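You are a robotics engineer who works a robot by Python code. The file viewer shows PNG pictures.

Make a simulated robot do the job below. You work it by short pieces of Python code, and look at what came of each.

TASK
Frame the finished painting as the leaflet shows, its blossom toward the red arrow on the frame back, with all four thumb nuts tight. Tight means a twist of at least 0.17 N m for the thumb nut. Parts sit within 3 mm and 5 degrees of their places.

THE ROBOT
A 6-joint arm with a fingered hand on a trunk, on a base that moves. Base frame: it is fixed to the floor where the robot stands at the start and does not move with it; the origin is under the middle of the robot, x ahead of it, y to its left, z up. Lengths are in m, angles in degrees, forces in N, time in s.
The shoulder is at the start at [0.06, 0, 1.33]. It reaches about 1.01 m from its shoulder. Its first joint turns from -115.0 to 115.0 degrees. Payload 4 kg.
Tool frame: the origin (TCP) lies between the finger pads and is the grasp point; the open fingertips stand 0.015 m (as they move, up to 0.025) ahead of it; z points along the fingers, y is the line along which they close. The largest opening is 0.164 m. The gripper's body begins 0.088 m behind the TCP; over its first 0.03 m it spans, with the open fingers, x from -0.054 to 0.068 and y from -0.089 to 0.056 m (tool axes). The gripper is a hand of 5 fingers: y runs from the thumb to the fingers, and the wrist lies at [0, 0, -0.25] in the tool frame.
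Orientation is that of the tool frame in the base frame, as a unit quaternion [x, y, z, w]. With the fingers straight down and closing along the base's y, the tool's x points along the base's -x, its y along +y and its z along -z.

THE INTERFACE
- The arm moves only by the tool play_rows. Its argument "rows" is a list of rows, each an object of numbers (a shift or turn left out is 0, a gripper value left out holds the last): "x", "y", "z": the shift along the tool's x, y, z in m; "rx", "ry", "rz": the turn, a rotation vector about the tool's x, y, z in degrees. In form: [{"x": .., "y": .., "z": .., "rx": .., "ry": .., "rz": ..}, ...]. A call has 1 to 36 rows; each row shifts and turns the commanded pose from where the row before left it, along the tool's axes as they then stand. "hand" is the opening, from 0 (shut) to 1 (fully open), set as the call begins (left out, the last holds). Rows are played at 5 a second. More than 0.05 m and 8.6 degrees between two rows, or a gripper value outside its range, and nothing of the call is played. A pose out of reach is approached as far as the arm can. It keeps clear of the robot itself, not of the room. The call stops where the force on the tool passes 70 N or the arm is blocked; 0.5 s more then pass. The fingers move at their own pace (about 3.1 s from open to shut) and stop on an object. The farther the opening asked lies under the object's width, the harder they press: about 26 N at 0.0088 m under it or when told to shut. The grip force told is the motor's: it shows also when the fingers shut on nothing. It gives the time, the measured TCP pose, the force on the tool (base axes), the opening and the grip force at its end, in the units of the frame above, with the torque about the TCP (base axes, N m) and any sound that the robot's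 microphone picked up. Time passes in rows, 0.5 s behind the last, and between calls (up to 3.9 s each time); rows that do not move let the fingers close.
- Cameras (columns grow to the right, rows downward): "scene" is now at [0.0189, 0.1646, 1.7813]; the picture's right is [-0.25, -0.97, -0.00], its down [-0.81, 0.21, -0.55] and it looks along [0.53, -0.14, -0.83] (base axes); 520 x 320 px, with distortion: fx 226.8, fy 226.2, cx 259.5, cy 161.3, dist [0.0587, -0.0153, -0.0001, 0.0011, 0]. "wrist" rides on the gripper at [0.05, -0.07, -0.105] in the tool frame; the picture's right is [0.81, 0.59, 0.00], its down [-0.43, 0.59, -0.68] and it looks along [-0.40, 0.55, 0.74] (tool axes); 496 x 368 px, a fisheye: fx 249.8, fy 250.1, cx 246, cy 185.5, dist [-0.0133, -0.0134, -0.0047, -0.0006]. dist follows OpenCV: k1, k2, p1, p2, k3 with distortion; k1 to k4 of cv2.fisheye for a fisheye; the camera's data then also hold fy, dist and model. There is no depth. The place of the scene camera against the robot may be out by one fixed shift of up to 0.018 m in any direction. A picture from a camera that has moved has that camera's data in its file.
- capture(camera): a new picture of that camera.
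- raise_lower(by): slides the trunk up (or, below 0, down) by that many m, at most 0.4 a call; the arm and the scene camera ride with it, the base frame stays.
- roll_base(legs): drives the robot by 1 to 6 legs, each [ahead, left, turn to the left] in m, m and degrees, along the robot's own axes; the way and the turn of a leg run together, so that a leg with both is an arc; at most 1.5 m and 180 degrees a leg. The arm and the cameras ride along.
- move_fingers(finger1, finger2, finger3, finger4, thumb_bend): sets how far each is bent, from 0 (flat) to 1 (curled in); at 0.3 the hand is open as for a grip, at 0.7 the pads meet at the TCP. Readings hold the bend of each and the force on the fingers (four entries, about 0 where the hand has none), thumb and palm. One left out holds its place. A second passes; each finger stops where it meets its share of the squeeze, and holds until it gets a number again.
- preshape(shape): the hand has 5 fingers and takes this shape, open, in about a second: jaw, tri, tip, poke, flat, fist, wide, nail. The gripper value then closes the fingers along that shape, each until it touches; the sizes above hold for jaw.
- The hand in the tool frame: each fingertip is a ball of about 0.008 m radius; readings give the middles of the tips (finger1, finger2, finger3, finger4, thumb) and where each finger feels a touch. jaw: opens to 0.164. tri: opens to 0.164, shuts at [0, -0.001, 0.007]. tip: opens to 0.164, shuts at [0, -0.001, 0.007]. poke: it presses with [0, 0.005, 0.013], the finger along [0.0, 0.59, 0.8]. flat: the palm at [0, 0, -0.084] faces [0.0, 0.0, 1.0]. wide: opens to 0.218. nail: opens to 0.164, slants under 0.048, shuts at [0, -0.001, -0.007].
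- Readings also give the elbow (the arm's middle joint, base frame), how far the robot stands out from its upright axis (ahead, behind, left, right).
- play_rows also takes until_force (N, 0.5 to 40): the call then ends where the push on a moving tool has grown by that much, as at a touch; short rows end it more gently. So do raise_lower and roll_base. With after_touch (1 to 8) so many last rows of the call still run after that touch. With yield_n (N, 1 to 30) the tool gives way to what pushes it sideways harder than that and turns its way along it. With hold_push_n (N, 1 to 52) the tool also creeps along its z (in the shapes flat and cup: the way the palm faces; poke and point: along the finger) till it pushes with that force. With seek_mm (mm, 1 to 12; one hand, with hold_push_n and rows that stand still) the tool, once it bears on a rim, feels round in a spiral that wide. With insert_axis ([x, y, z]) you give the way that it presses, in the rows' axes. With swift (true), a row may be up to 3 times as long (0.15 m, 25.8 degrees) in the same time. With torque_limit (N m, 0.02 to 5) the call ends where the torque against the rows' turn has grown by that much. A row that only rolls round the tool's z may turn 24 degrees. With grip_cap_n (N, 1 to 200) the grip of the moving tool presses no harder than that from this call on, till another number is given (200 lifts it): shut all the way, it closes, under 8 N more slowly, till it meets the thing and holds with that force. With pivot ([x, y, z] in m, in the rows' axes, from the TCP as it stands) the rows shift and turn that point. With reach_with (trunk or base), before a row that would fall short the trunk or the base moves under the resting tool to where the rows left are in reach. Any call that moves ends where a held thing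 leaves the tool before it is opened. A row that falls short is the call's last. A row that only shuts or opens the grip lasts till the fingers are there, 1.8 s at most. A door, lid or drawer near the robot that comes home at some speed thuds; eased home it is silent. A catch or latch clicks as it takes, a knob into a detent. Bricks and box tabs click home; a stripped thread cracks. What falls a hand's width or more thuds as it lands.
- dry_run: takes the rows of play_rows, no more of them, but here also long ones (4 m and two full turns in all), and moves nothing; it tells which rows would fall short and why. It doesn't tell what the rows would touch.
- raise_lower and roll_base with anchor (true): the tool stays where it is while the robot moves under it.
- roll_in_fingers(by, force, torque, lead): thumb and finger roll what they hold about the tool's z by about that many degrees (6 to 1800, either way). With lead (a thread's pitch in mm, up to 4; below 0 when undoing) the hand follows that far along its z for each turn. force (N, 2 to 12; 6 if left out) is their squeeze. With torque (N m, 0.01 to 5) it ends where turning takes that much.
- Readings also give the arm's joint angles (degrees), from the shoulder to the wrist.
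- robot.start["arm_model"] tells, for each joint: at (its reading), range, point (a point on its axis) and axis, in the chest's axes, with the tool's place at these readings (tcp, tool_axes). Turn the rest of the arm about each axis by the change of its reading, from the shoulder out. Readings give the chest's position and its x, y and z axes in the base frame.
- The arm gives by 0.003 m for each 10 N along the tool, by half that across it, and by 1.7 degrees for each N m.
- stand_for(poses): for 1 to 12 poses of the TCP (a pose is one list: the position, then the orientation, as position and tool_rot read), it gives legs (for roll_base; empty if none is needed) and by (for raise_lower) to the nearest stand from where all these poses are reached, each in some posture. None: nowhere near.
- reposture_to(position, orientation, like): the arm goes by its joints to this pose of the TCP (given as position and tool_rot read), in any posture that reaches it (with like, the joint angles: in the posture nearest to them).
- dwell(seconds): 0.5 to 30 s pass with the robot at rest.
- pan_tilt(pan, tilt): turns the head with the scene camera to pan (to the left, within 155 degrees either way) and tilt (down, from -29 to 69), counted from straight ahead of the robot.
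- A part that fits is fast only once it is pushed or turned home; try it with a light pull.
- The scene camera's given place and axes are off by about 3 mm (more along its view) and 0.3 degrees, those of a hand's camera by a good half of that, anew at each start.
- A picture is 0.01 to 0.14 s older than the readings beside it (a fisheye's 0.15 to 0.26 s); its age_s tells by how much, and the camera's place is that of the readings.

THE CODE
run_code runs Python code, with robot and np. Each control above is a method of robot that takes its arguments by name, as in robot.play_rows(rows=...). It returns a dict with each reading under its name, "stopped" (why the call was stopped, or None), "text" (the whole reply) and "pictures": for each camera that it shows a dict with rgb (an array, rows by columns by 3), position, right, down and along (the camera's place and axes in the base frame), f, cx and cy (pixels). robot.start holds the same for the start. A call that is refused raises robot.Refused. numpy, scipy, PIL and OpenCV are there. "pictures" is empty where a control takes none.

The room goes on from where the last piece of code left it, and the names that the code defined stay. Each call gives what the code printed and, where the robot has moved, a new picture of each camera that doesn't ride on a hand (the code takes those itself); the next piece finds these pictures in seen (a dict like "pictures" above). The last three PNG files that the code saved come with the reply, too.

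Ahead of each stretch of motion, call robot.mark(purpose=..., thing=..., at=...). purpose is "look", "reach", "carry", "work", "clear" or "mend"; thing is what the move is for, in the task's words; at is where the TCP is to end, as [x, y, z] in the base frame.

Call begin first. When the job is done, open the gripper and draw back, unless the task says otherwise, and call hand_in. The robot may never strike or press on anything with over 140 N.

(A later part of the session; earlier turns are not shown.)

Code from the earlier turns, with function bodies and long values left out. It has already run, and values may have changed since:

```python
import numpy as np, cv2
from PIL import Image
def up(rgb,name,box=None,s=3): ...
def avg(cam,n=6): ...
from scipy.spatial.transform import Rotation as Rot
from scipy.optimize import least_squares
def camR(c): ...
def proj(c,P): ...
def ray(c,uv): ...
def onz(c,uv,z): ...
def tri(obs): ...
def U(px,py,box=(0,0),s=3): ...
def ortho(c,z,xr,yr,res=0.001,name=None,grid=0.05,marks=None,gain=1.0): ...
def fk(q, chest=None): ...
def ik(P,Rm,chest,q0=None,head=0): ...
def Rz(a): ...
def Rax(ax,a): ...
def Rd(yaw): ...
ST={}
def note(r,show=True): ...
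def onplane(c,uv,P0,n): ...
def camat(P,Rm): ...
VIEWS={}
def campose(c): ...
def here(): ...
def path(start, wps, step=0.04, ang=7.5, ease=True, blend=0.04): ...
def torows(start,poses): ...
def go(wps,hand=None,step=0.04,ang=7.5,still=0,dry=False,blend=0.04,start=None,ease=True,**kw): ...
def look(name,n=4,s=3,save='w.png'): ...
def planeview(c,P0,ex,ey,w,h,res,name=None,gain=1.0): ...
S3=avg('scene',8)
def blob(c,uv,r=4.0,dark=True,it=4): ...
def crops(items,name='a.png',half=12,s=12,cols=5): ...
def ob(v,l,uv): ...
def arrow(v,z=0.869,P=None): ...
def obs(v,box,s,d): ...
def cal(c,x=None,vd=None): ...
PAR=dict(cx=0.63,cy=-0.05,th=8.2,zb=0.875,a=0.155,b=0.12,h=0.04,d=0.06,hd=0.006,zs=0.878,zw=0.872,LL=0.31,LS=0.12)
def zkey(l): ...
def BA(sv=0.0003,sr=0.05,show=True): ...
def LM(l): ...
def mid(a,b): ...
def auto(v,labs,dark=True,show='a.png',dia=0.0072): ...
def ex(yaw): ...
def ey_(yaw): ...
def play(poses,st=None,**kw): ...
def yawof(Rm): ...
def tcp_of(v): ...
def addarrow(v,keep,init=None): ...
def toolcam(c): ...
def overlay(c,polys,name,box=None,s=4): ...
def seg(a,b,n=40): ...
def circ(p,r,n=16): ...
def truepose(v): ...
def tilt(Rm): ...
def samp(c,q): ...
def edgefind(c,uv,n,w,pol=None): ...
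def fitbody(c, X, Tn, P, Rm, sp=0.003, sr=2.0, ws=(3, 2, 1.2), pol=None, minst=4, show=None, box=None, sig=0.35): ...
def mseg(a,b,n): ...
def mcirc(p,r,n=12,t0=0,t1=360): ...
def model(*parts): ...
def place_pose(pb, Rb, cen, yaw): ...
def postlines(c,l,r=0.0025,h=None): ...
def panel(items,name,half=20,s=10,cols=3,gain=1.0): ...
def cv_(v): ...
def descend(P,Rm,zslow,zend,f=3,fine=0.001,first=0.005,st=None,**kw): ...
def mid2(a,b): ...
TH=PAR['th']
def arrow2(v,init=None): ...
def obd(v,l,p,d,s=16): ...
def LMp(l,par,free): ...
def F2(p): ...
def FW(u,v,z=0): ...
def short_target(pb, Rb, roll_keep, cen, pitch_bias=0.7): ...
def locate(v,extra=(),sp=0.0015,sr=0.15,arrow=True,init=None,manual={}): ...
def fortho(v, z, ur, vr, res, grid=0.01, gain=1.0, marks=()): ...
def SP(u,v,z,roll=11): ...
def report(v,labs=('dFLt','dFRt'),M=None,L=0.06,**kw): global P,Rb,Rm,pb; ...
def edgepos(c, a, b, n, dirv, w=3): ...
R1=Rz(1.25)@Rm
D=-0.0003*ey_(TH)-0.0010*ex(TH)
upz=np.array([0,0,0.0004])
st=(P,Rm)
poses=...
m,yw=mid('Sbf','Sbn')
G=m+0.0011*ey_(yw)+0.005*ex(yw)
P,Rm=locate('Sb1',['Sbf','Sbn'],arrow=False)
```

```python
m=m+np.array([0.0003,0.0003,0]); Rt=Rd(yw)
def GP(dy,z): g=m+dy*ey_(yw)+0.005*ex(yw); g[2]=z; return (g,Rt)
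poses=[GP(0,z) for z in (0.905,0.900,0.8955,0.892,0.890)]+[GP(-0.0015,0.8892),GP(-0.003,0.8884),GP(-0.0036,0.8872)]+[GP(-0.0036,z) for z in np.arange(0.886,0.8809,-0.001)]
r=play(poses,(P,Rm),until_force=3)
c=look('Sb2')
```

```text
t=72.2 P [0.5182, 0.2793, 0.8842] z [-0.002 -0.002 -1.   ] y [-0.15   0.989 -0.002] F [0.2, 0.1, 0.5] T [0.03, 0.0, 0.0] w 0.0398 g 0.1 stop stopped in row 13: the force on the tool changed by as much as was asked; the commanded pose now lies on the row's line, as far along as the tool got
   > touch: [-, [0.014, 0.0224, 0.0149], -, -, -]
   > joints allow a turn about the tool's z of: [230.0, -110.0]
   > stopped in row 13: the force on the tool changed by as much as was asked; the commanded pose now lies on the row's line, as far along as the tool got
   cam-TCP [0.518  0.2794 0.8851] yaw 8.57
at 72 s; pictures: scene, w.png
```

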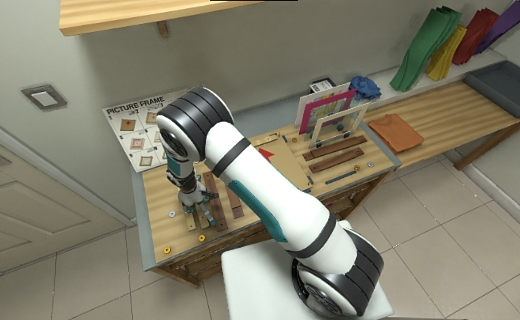

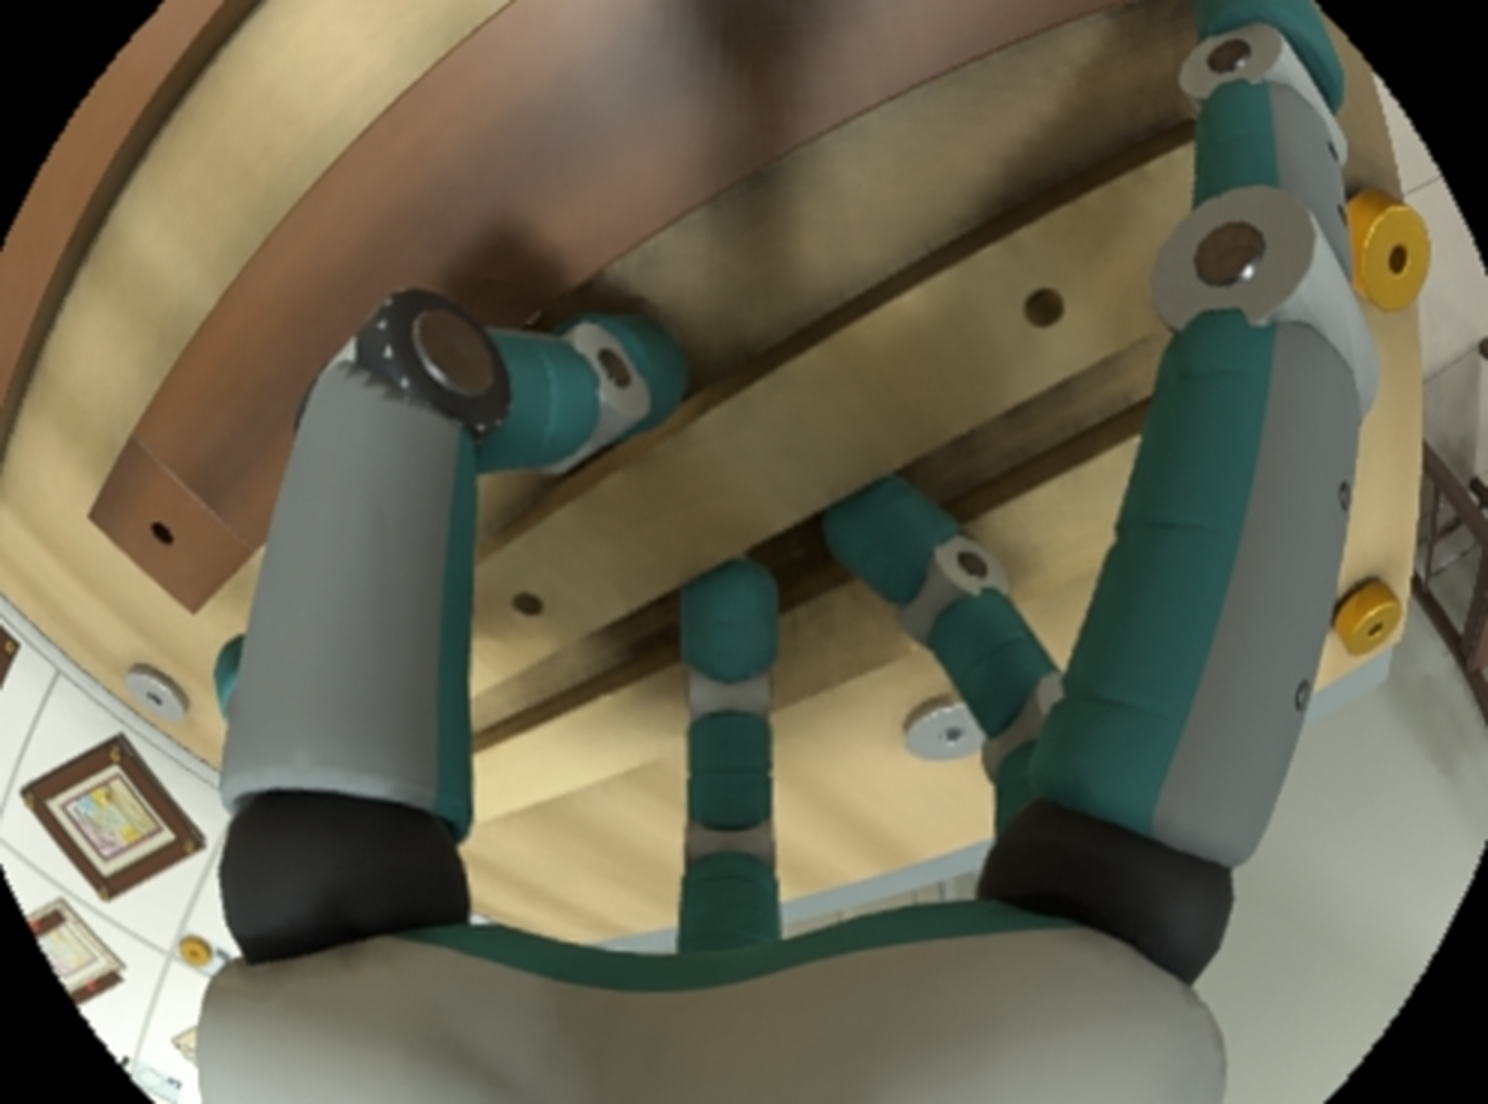

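```python
r=note(robot.play_rows(rows=[dict(z=0.0)]*3,hand=0.05,grip_cap_n=12))
print(r['fingertips'],r['finger forces'],r['bend'])
c=look('Sb3',save=None)
P,Rm=here()
mN=mid2('dNLt','dNRt'); Rt=Rd(PAR['th']-90)
T=mN-Rt@np.array([0.005,-0.003,0]); T[2]=0.92; print(T)
robot.mark(purpose='carry',thing='second short spacer strip onto the near dowels',at=[T[0],T[1],0.897])
poses=[(P+[0,0,0.004],Rm),(P+[0,0,0.012],Rm)]+path((P+[0,0,0.012],Rm),[(P+[0,0,0.075],Rm),(T+[0,0,0.04],Rt),(T,Rt)],step=0.03,ang=7)
r=play(poses,(P,Rm),still=2)
print(r['fingertips'],r['finger forces'],r['bend'])
c=look('Sb4')
```

```text
t=73.6 P [0.518, 0.2793, 0.8838] z [ 0.    -0.002 -1.   ] y [-0.152  0.988 -0.002] F [-0.1, 0.4, 0.1] T [0.01, -0.06, -0.02] w 0.0307 g 12.1 stop None
   > mean force: [-0.21, 0.42, 1.48]
   > touch: [-, [0.0116, 0.0131, 0.0062], [-0.0126, 0.0121, 0.0059], -, [-0.0001, -0.0161, 0.0062]]
   > joints allow a turn about the tool's z of: [230.0, -110.0]
[[0.1001, -0.0318, 0.0003], [0.0118, 0.0184, 0.0057], [-0.012, 0.0175, 0.0056], [-0.0999, -0.0311, 0.0005], [-0.0004, -0.0224, 0.0064]] [0.0, 6.2, 5.3, 0.0, 11.7, 0.1] [0.17, 0.64, 0.64, 0.17, 0.62]
[ 0.471  -0.0876  0.92  ]
t=78.3 P [0.4721, -0.0886, 0.9194] z [ 0.    -0.003 -1.   ] y [ 0.99   0.144 -0.   ] F [-0.4, 0.4, -0.1] T [0.05, 0.0, 0.03] w 0.0303 g 12.3 stop None
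   > mean force: [0.02, -0.05, -0.37]
   > touch: [-, [0.0126, 0.0122, 0.0068], [-0.0128, 0.0116, 0.006], -, [-0.0003, -0.0175, 0.006]]
   > joints allow a turn about the tool's z of: [190.0, -150.0]
   cam-TCP [ 0.4727 -0.0885  0.9207] yaw -81.80
[[0.089, -0.0291, 0.005], [0.0132, 0.0174, 0.0056], [-0.0134, 0.0186, 0.0054], [-0.0893, -0.0298, 0.005], [0.0007, -0.0223, 0.0074]] [0.0, 7.3, 6.4, 0.0, 13.7, 0.1] [0.27, 0.64, 0.63, 0.27, 0.62]
at 78 s; pictures: scene, w.png
```

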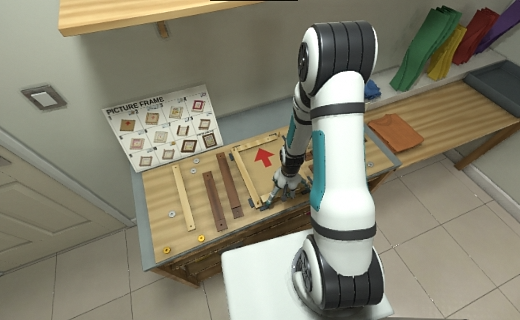

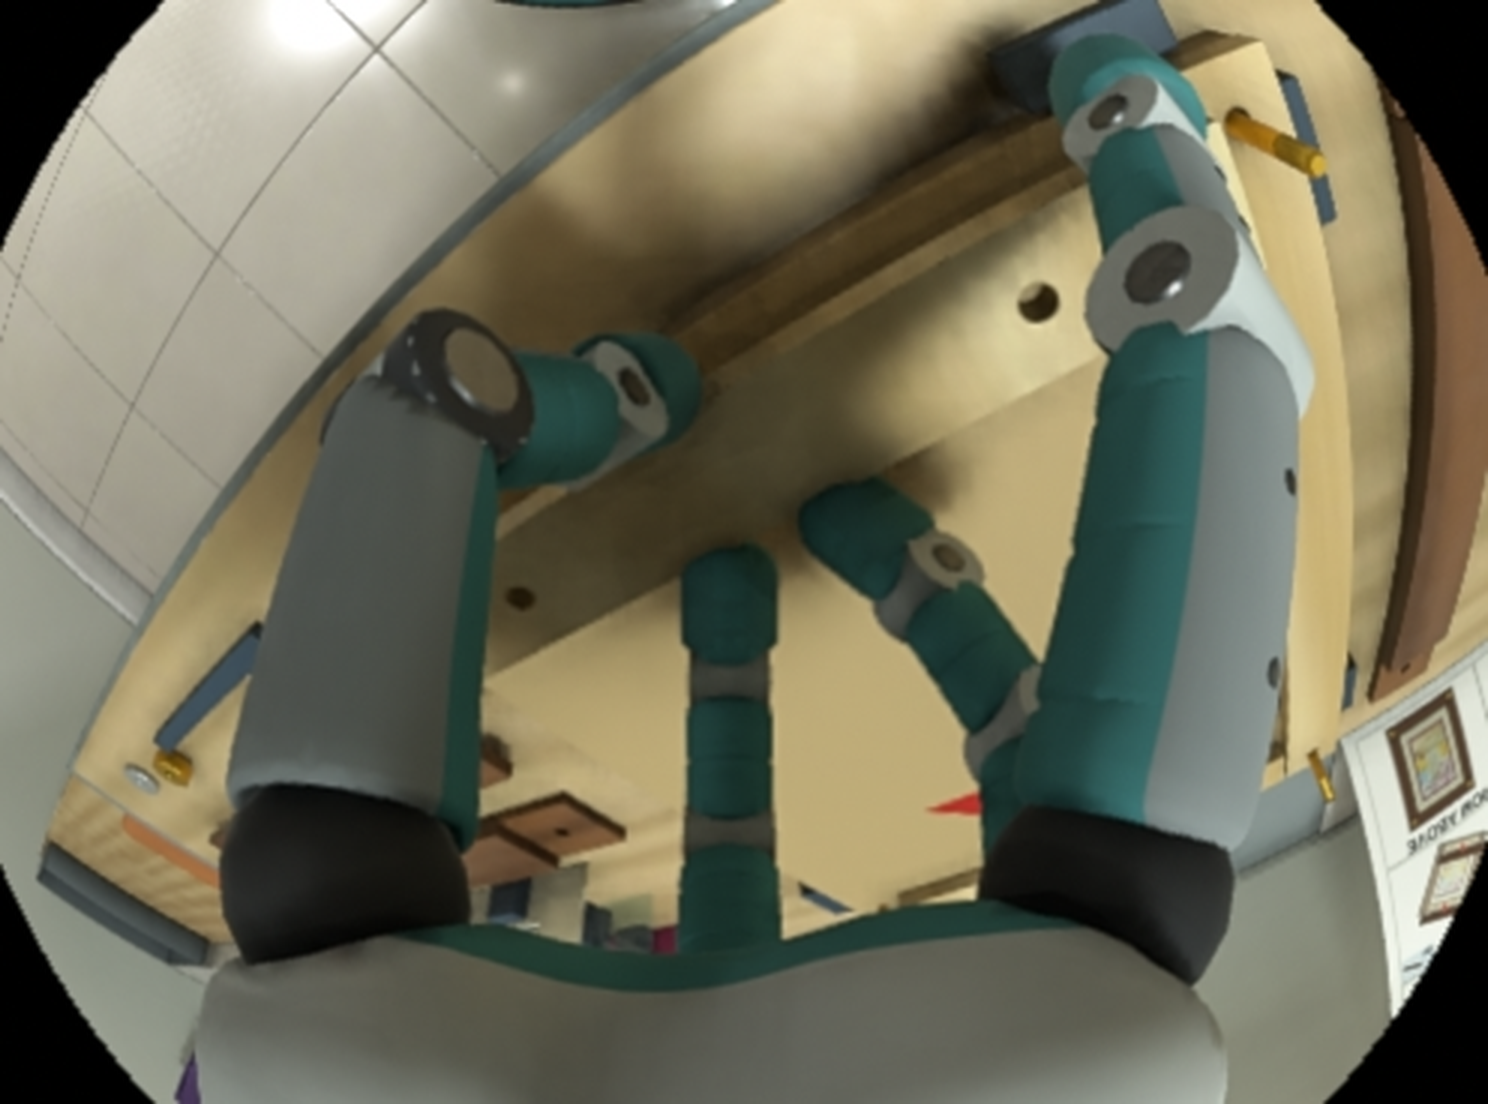

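```python
def picks(v,d,half=12,s=16,name='a.png'):
    crops([(l,VIEWS[v],U(*p)) for l,p in d.items()],name,half=half,s=s,cols=4)
PK={'pNLt':(1319,165),'pNLs':(1238,122),'pFLt':(1329,797),'pFLs':(1313,757),'a1':(925,810),'RLRl':(562,831)}
picks('Sb4',PK)
def holes2(v,p1,p2,L=0.12,z=None):
    tc=toolcam(VIEWS[v]); h1=blob(tc,U(*p1),9); h2=blob(tc,U(*p2),7)
    zz=least_squares(lambda z:np.linalg.norm(onz(tc,h1,z[0])-onz(tc,h2,z[0]))-L,[0.005],x_scale=1e-3).x[0] if z is None else z
    return onz(tc,h1,zz),onz(tc,h2,zz)
for v in ['Sb2','Sb3','Sb4']: print(v,holes2(v,(1040,304),(522,600)))
SS3=model(mseg((0.04,.0149,0),(0.07,.0149,0),8),mseg((-0.058,.0149,0),(-0.03,.0149,0),8),mseg((0.015,-.0149,0),(0.07,-.0149,0),12),mseg((-0.045,-.0149,0),(-0.036,-.0149,0),4),mcirc((0.06,0,0),0.0035,14),mcirc((-0.06,0,0),0.0035,14))
for v in ['Sb2','Sb3','Sb4']:
    pb,Rb=fitbody(toolcam(VIEWS[v]),*SS3,(0.005,-0.002,0.0055),np.eye(3),sp=0.002,sr=2.0)
```

```text
Sb2 (array([ 0.0651, -0.0015,  0.0056]), array([-0.0549, -0.0008,  0.0056]))
Sb3 (array([ 0.0645, -0.0026,  0.0048]), array([-0.0555, -0.002 ,  0.0048]))
Sb4 (array([ 0.0648, -0.0021,  0.0059]), array([-0.0552, -0.0029,  0.0059]))
fit n=60/60 med|e| 0.10 px; P [ 0.0051 -0.0011  0.0054] rot [-0.27  0.02 -0.36] sd mm [0.11 0.18 0.32] deg [0.48 0.36 0.22]
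fit n=60/60 med|e| 0.12 px; P [ 0.0044 -0.0024  0.0045] rot [-0.94  0.27 -0.41] sd mm [0.11 0.18 0.33] deg [0.52 0.36 0.22]
fit n=59/60 med|e| 0.10 px; P [ 0.0044 -0.0032  0.0049] rot [-0.34  1.32 -0.64] sd mm [0.11 0.18 0.33] deg [0.49 0.36 0.22]
at 78 s; pictures: a.png
```

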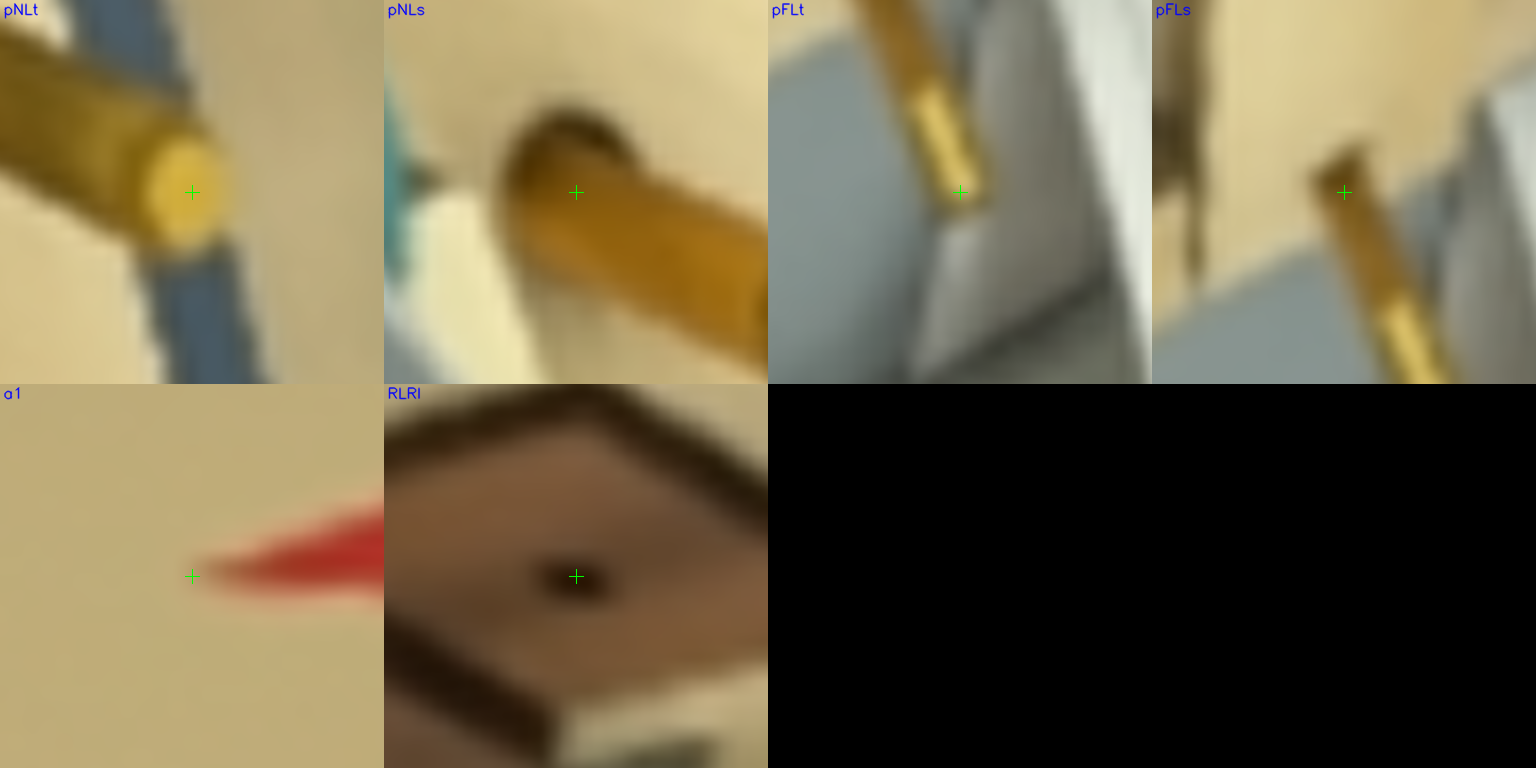

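```python
def man(PK,D,s=16): return {l:np.array(U(*PK[l]))+np.array(d)/s for l,d in D.items()}
P,Rm=locate('Sb4',arrow=False,manual=man(PK,{'pNLt':(-6,3),'pNLs':(-14,10),'pFLt':(2,12),'pFLs':(-6,-22),'a1':(-12,0)}))
im=[ortho(toolcam(VIEWS[v]),0.0055,(-0.085,0.125),(-0.03,0.025),0.00016,None,0.01,gain=1.2) for v in ['Sb2','Sb3','Sb4']]
Image.fromarray(np.hstack(im)).save('a.png')
tc=toolcam(VIEWS['Sb4'])
print('end',edgepos(tc,[0.1088,-0.016,0.0059],[0.1088,0.0,0.0059],6,[1,0,0]))
print('+y',edgepos(tc,[-0.06,0.012,0.0059],[-0.03,0.012,0.0059],5,[0,1,0]),edgepos(tc,[0.035,0.012,0.0059],[0.075,0.012,0.0059],6,[0,1,0]))
print('-y',edgepos(tc,[-0.044,-0.018,0.0059],[-0.032,-0.018,0.0059],4,[0,1,0],2),edgepos(tc,[0.02,-0.018,0.0059],[0.075,-0.018,0.0059],8,[0,1,0],2))
```

```text
Sb4 res {'pNLt': 0.39, 'pNLs': 0.35, 'pFLt': 0.1, 'pFLs': 0.54, 'a1': 0.49} vd [-0.   0.7 -1. ] [-0.16 -0.18  0.02] sd [0.24 0.77 0.83]
  pose [ 0.473 -0.088  0.92 ] yaw -81.78 tilt [-0.21 -0.31]
end [ 0.96  0.97 -2.27 -1.93 -1.8  -1.24]
+y [-0.02  0.16  0.29  0.22  0.22] [0.83 0.72 0.74 0.78 0.88 1.31]
-y [0.45 0.36 0.3  0.23] [0.6  0.39 0.44 0.31 0.26 0.28 0.24 0.26]
at 78 s; pictures: a.png
```

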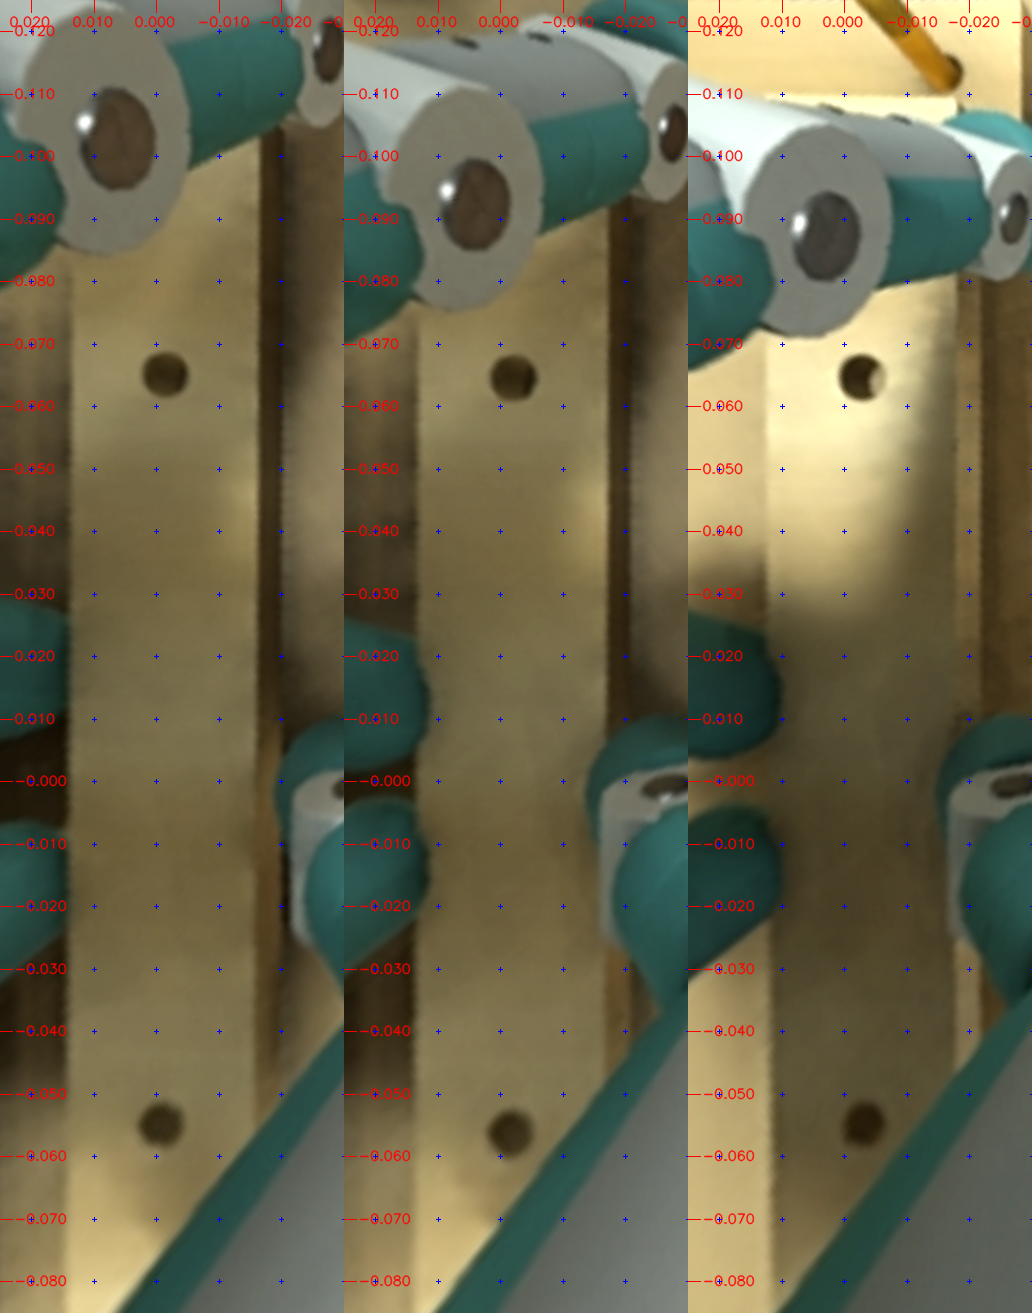

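```python
TH=PAR['th']
pb=np.array([0.0047,-0.0031,0.0052]); Rb=Rot.from_rotvec(np.radians([0,0.7,-0.3])).as_matrix()
def SP(u,v,z,dyaw=0):
    Rt=Rd(TH-90+dyaw)@Rb.T; return FW(u,v,z)-Rt@(pb+Rb@[0,0,0.0087]),Rt
print(SP(-0.15,0,0.022)[0],P)
poses=[SP(-0.15,0,z) for z in [0.020,0.016,0.0125,0.010]+list(np.arange(0.0085,-0.003,-0.001))]
r=play(poses,(P,Rm),until_force=3.0)
c=look('Sb5')
```

```text
[ 0.4711 -0.0872  0.9185] [ 0.473 -0.088  0.92 ]
t=81.9 P [0.4709, -0.0884, 0.8966] z [-0.001 -0.007 -1.   ] y [ 0.989  0.145 -0.002] F [-0.3, 2.2, 0.0] T [0.05, -0.01, -0.04] w 0.0289 g 11.8 stop stopped in row 15: the force on the tool changed by as much as was asked; the commanded pose now lies on the row's line, as far along as the tool got
   > touch: [-, [0.0133, 0.0123, 0.007], [-0.0129, 0.0123, 0.006], -, [-0.0006, -0.0171, 0.0062]]
   > joints allow a turn about the tool's z of: [190.0, -160.0]
   > stopped in row 15: the force on the tool changed by as much as was asked; the commanded pose now lies on the row's line, as far along as the tool got
   cam-TCP [ 0.4715 -0.087   0.898 ] yaw -81.84
at 82 s; pictures: scene, w.png
```

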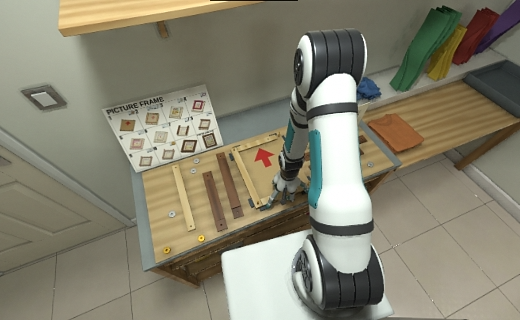

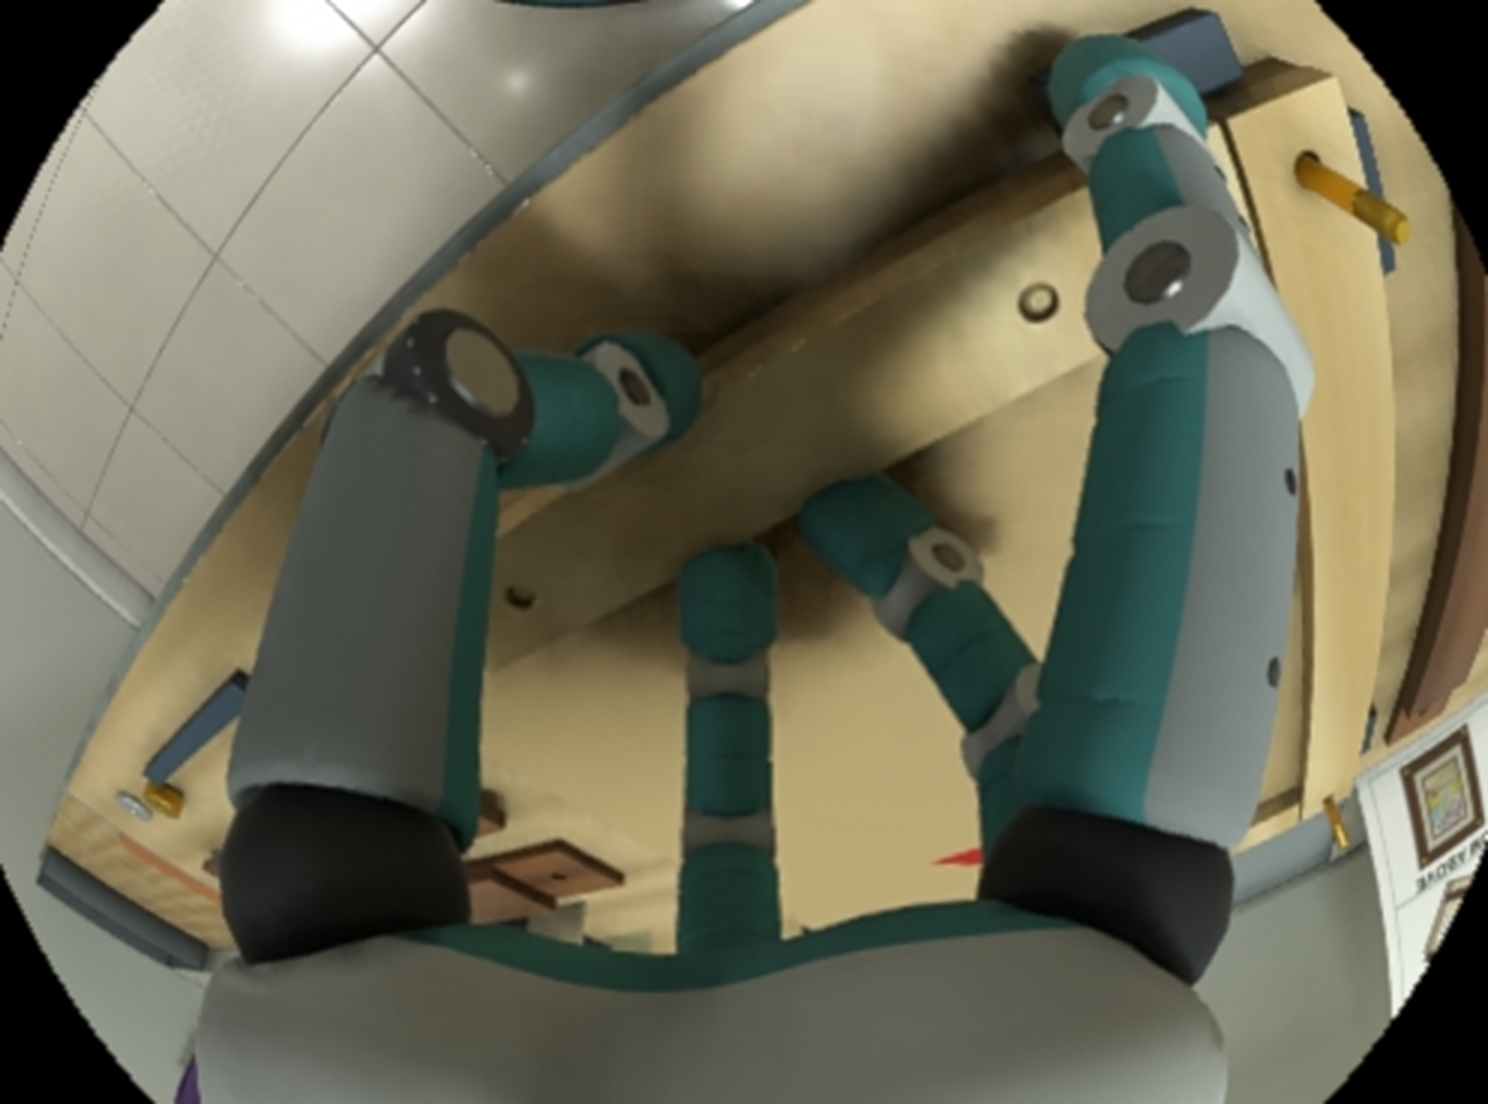

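```python
robot.mark(purpose='clear',thing='second short spacer strip',at=[0.471,-0.087,0.95])
r=note(robot.play_rows(rows=[dict(z=0.0)]*2,hand=0.26))
P,Rm=here()
m,yw=mid('L2f','L2n'); print(m,yw)
G=m+0.0024*ey_(yw)-0.01*ex(yw)
robot.mark(purpose='reach',thing='second long spacer strip',at=[G[0],G[1],0.885])
go([(P+[0,0,0.06],Rm),((G[0]-0.01,G[1]-0.03,0.955),Rd(yw)),((G[0],G[1],0.91),Rd(yw))],step=0.035,still=2)
c=look('L2a')
```

```text
t=83.6 P [0.4707, -0.0886, 0.8967] z [-0.001 -0.007 -1.   ] y [ 0.989  0.145 -0.002] F [1.0, -0.4, 0.1] T [-0.01, 0.01, -0.02] w 0.0414 g 0.1 stop None
   > mean force: [0.14, 0.22, 0.2]
   > joints allow a turn about the tool's z of: [190.0, -160.0]
[0.5761 0.3391 0.8796] 8.33851128121266
t=87.9 P [0.5656, 0.3385, 0.9108] z [-0.002  0.006 -1.   ] y [-0.142  0.99   0.006] F [-0.1, 0.4, 0.8] T [0.02, 0.0, -0.03] w 0.0414 g 0.1 stop None
   > mean force: [-0.03, 0.25, -0.08]
   > joints allow a turn about the tool's z of: [230.0, -110.0]
   cam-TCP [0.565  0.3388 0.9109] err mm [-0.9 -1.2  0.9] deg [ 0.33  0.04 -0.28]
at 88 s; pictures: scene, w.png
```

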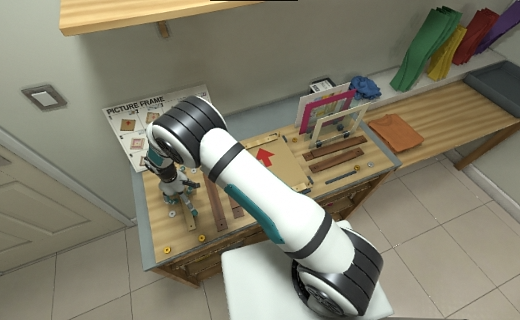

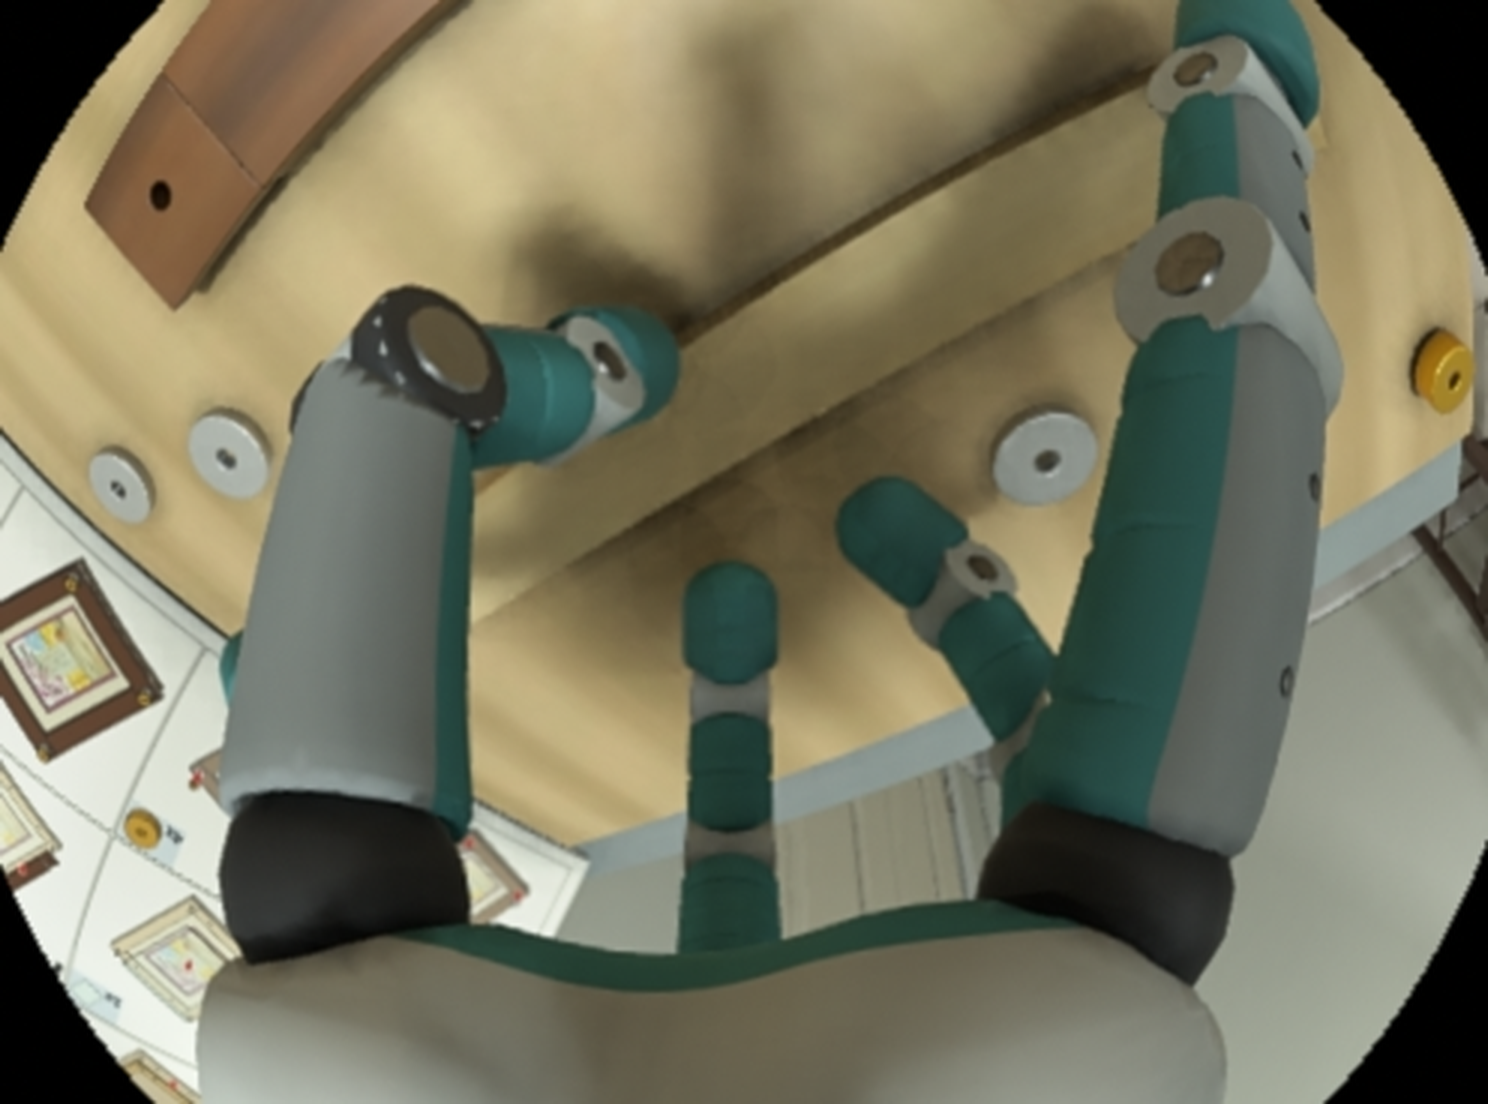

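```python
cs=cal(S3); rb=(280,65)
for n,b,t,t2 in [('cream',(288,842),(378,545),(903,375)),('pane',(240,772),None,None),('mag',(193,698),(264,397),(772,238)),('paint',(148,625),(204,324),(705,172))]:
    B=onz(cs,U(*b,rb,10),0.870); s=n+' '+str(F2(B).round(4))
    if t: s+=' '+str(F2(onplane(cs,U(*t,rb,10),B,ex(TH))).round(4))+' '+str(F2(onplane(cs,U(*t2,rb,10),B,ex(TH))).round(4))
    print(s)
P,Rm=locate('L2a',['w1','w2','w3','RSLf'],arrow=False)
r=descend(G,Rd(yw),0.889,0.881,f=3,st=(P,Rm))
r=note(robot.play_rows(rows=[dict(z=0.0)]*3,hand=0.05,grip_cap_n=12))
print(r['fingertips'],r['finger forces'],r['bend'])
c=look('L2b')
```

```text
cream [ 0.0281 -0.2271 -0.0126] [ 0.0281 -0.2266  0.1957] [ 0.0281 -0.491   0.1942]
pane [ 0.0766 -0.2268 -0.0126]
mag [ 0.1295 -0.2282 -0.0126] [ 0.1295 -0.2295  0.1915] [ 0.1295 -0.4964  0.1921]
paint [ 0.1838 -0.2304 -0.0126] [ 0.1838 -0.2289  0.19  ] [ 0.1838 -0.4982  0.1902]
L2a res {'w1': 0.16, 'w2': 0.19, 'w3': 0.08, 'RSLf': 0.41} vd [0.2 0.3 0.3] [-0.05  0.08  0.05] sd [0.44 0.52 0.28]
  pose [0.565  0.3391 0.9111] yaw 8.11 tilt [0.28 0.12]
t=90.5 P [0.567, 0.341, 0.8851] z [ 0.004 -0.002 -1.   ] y [-0.148  0.989 -0.002] F [0.6, -0.1, 0.4] T [0.01, 0.0, 0.0] w 0.0419 g 0.0 stop stopped in row 10: the force on the tool changed by as much as was asked; the commanded pose now lies on the row's line, as far along as the tool got
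   > touch: [-, [0.0163, 0.0221, 0.0162], [-0.0152, 0.0244, 0.0168], -, -]
   > joints allow a turn about the tool's z of: [230.0, -110.0]
   > stopped in row 10: the force on the tool changed by as much as was asked; the commanded pose now lies on the row's line, as far along as the tool got
   cam-TCP [0.5663 0.3418 0.8844] yaw 8.47
t=91.6 P [0.567, 0.3409, 0.8847] z [ 0.002 -0.004 -1.   ] y [-0.148  0.989 -0.004] F [0.4, -0.2, 0.1] T [0.0, 0.01, 0.05] w 0.0297 g 12.3 stop None
   > mean force: [0.17, -0.35, 2.01]
   > touch: [-, [0.0122, 0.0125, 0.0059], [-0.012, 0.0132, 0.0056], -, [-0.0001, -0.0183, 0.0074]]
   > joints allow a turn about the tool's z of: [230.0, -110.0]
[[0.1031, -0.0333, -0.0022], [0.0122, 0.0177, 0.0058], [-0.0119, 0.0185, 0.0058], [-0.1051, -0.0335, -0.0042], [0.0001, -0.0214, 0.0061]] [0.0, 6.4, 6.7, 0.1, 13.6, 0.0] [0.13, 0.63, 0.64, 0.13, 0.63]
at 92 s; pictures: scene, w.png
```

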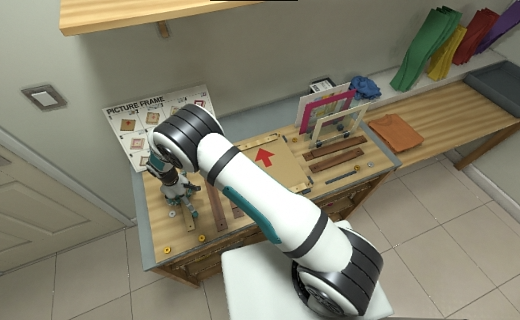

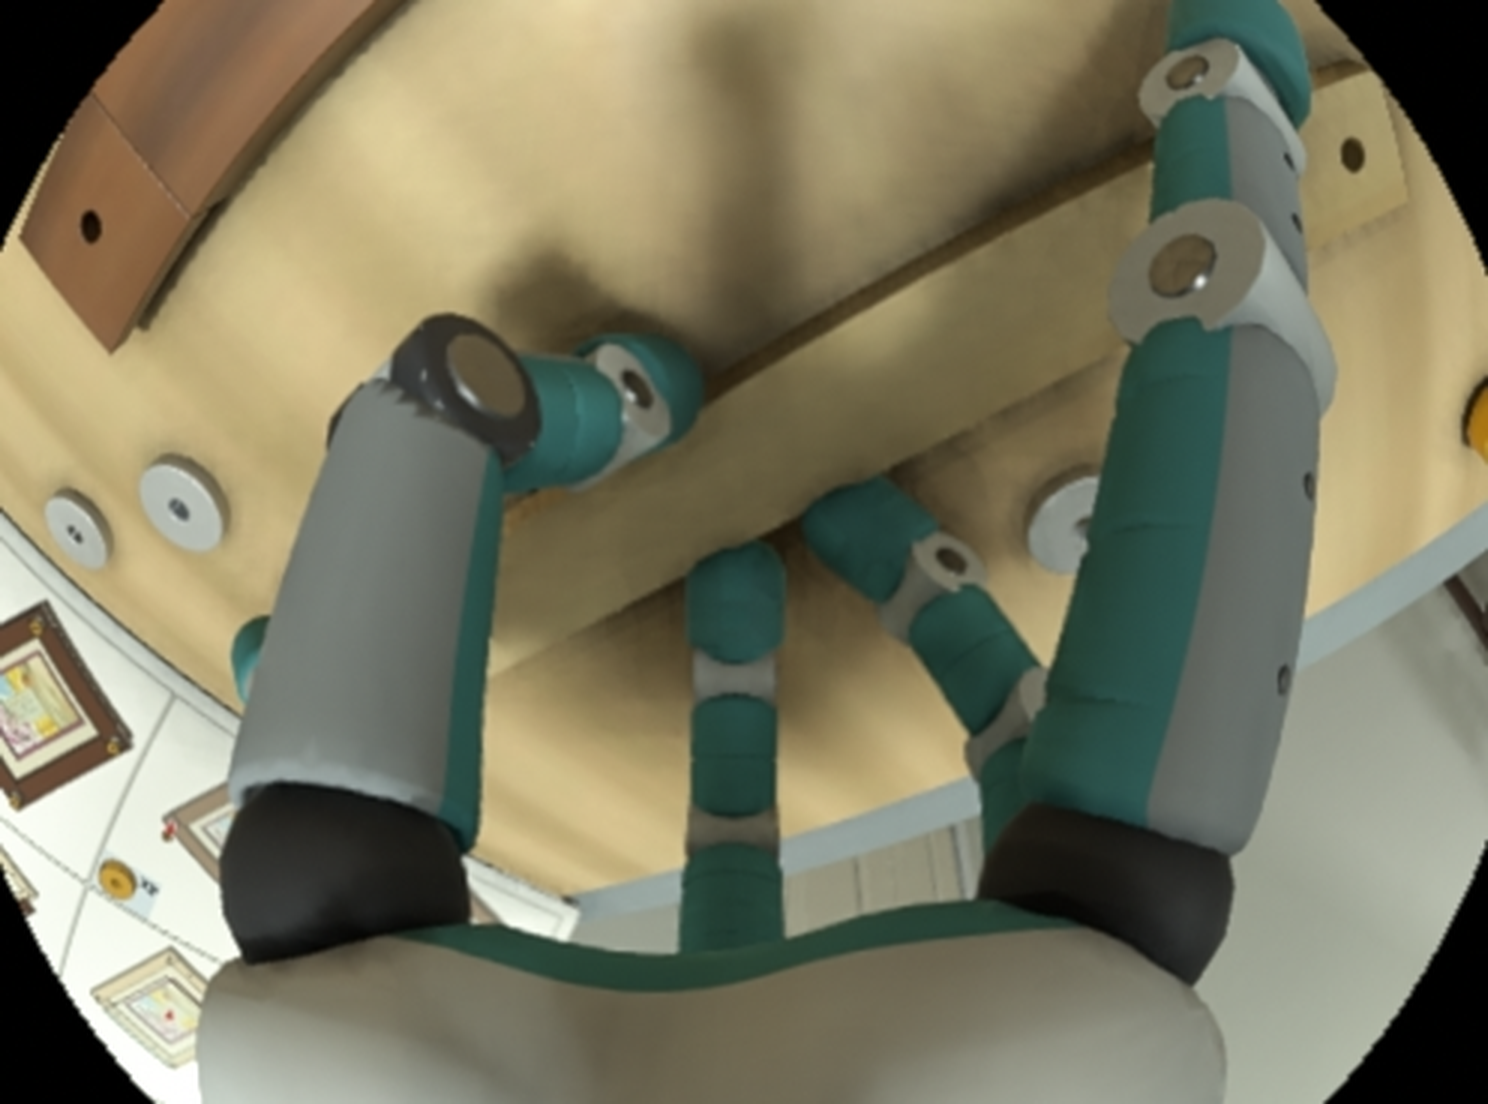

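```python
P,Rm=here()
Rt=Rd(TH); T=FW(0,-0.12,0)-Rt@np.array([-0.011,-0.003,0]); T[2]=0.955; print(T)
robot.mark(purpose='carry',thing='second long spacer strip onto the right posts',at=[T[0],T[1],0.897])
poses=[(P+[0,0,0.004],Rm),(P+[0,0,0.012],Rm)]+path((P+[0,0,0.012],Rm),[(P+[0,0,0.08],Rm),(T+[0,0,0.008],Rt)],step=0.032,ang=7)+[(T+[0,0,0.003],Rt),(T,Rt)]
r=play(poses,(P,Rm),still=2)
print(r['fingertips'],r['finger forces'],r['bend'])
c=look('L2c')
```

```text
[ 0.6217 -0.1789  0.955 ]
t=97.3 P [0.6235, -0.1828, 0.9561] z [ 0.002 -0.002 -1.   ] y [-0.148  0.989 -0.002] F [-0.2, 0.2, -1.3] T [0.04, 0.0, 0.02] w 0.0297 g 12.1 stop None
   > mean force: [-0.09, -0.03, -0.13]
   > touch: [-, [0.0138, 0.0121, 0.0057], [-0.0132, 0.0122, 0.006], -, [0.0001, -0.0185, 0.0071]]
   > joints allow a turn about the tool's z of: [280.0, -50.0]
   cam-TCP [ 0.6219 -0.1812  0.9584] yaw 8.42
[[0.0889, -0.0284, 0.0052], [0.0139, 0.0183, 0.006], [-0.0124, 0.017, 0.0059], [-0.0994, -0.0325, 0.0002], [-0.0006, -0.0224, 0.0071]] [0.0, 6.5, 7.4, 0.0, 14.0, 0.0] [0.27, 0.63, 0.64, 0.17, 0.63]
at 97 s; pictures: scene, w.png
```

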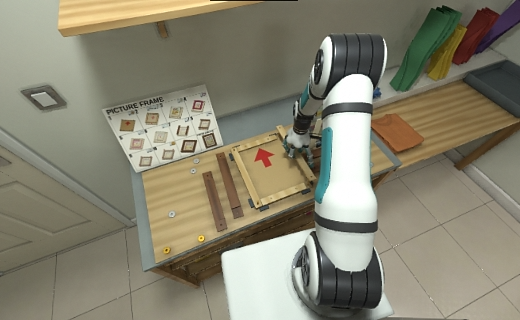

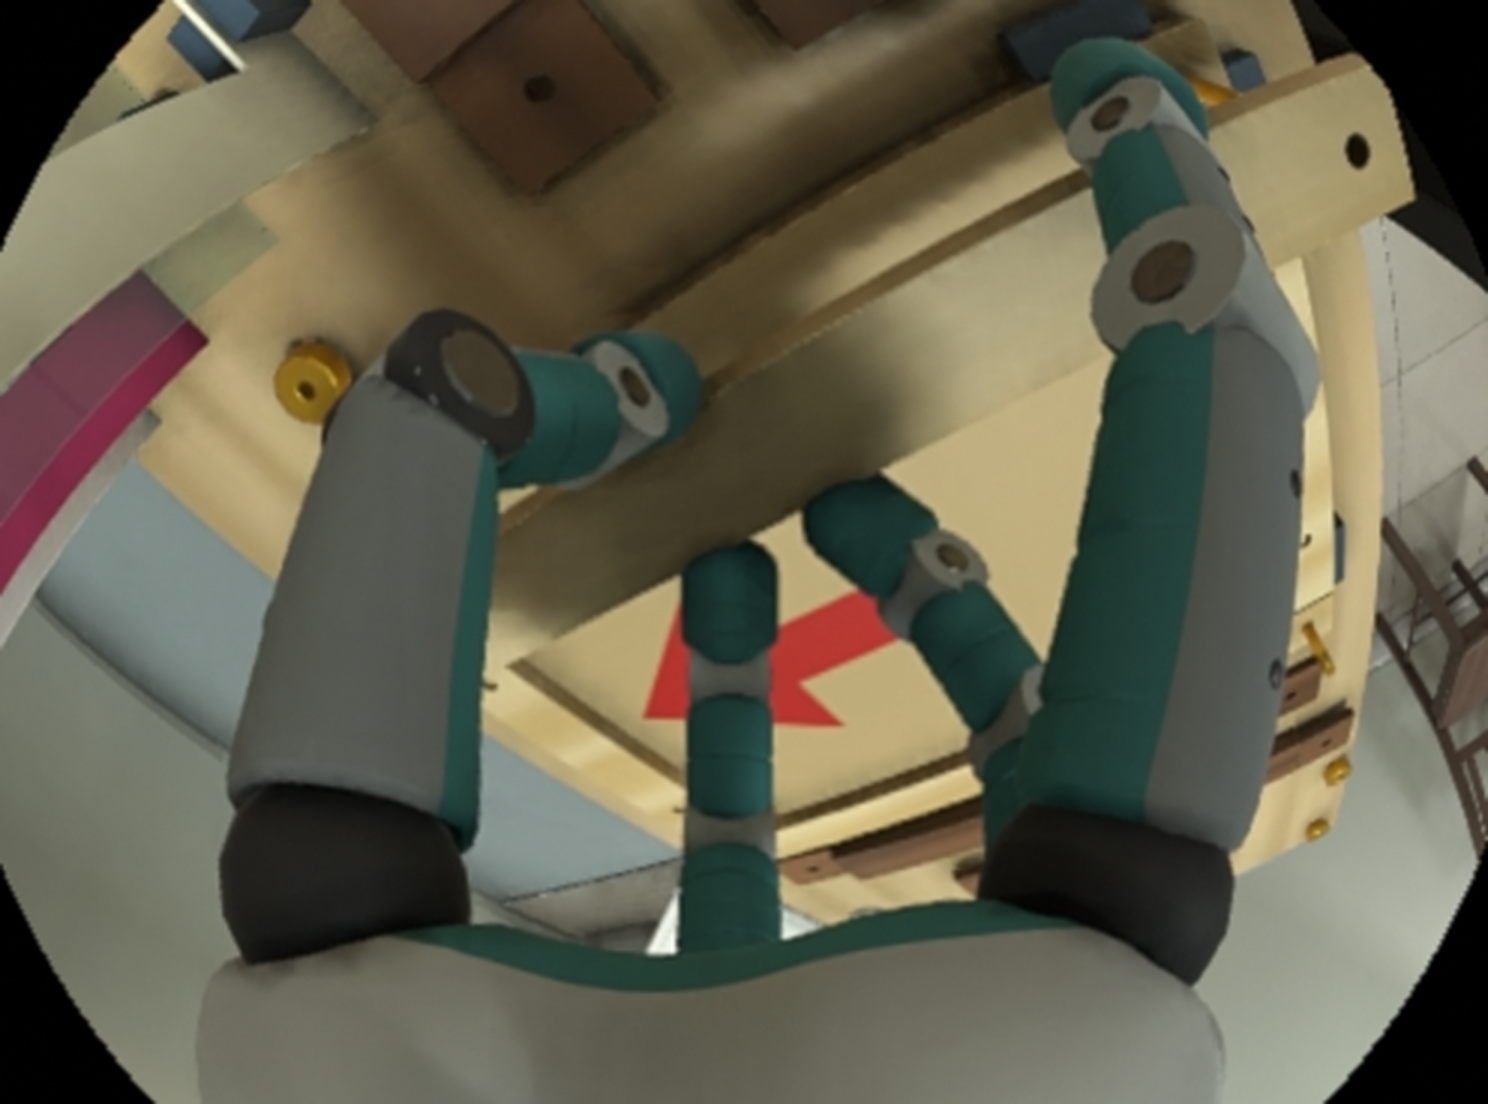

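```python
print(arrow2('L2c',('a0',U(643,718))))
PK={'pNLt':(1329,670),'pNLs':(1309,628),'pNR':(1215,92),'corner':(1200,20),'RLRl':(539,89),'n1':(306,389),'RLLf':(812,869),'RSLn':(1326,744)}
picks('L2c',PK)
def longmodel(w=0.0149):
    return model(mseg((0.045,w,0),(0.075,w,0),8),mseg((-0.05,w,0),(-0.016,w,0),10),mseg((0.125,w,0),(0.16,w,0),6),
         mseg((0.025,-w,0),(0.085,-w,0),12),mseg((0.125,-w,0),(0.16,-w,0),6),mseg((0.165,-.012,0),(0.165,.012,0),6),mcirc((0.15,0,0),0.0035,14))
LS=longmodel()
for v in ['L1d','L2b','L2c']:
    pb,Rb=fitbody(toolcam(VIEWS[v]),*LS,(-0.011,-0.003,0.0052),np.eye(3),sp=0.002,sr=1.0)
    print('  holes',pb+Rb@[0.15,0,0],pb+Rb@[-0.15,0,0])
```

```text
['a0', 'a5', 'a6']
fit n=60/62 med|e| 0.10 px; P [-0.0107 -0.0028  0.0052] rot [ 0.15 -0.37  0.35] sd mm [0.69 0.5  0.86] deg [0.68 0.25 0.16]
  holes [ 0.1393 -0.0019  0.0061] [-0.1607 -0.0037  0.0042]
fit n=59/62 med|e| 0.12 px; P [-0.0108 -0.0032  0.0045] rot [ 0.11 -0.28  0.76] sd mm [0.68 0.51 0.86] deg [0.67 0.25 0.16]
  holes [ 0.1392 -0.0012  0.0052] [-0.1608 -0.0052  0.0037]
fit n=62/62 med|e| 0.14 px; P [-0.0115 -0.003   0.0058] rot [-0.77  1.33 -0.1 ] sd mm [0.7  0.59 0.96] deg [0.75 0.29 0.2 ]
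  holes [ 0.1385 -0.0033  0.0023] [-0.1614 -0.0027  0.0093]
at 97 s; pictures: a.png
```

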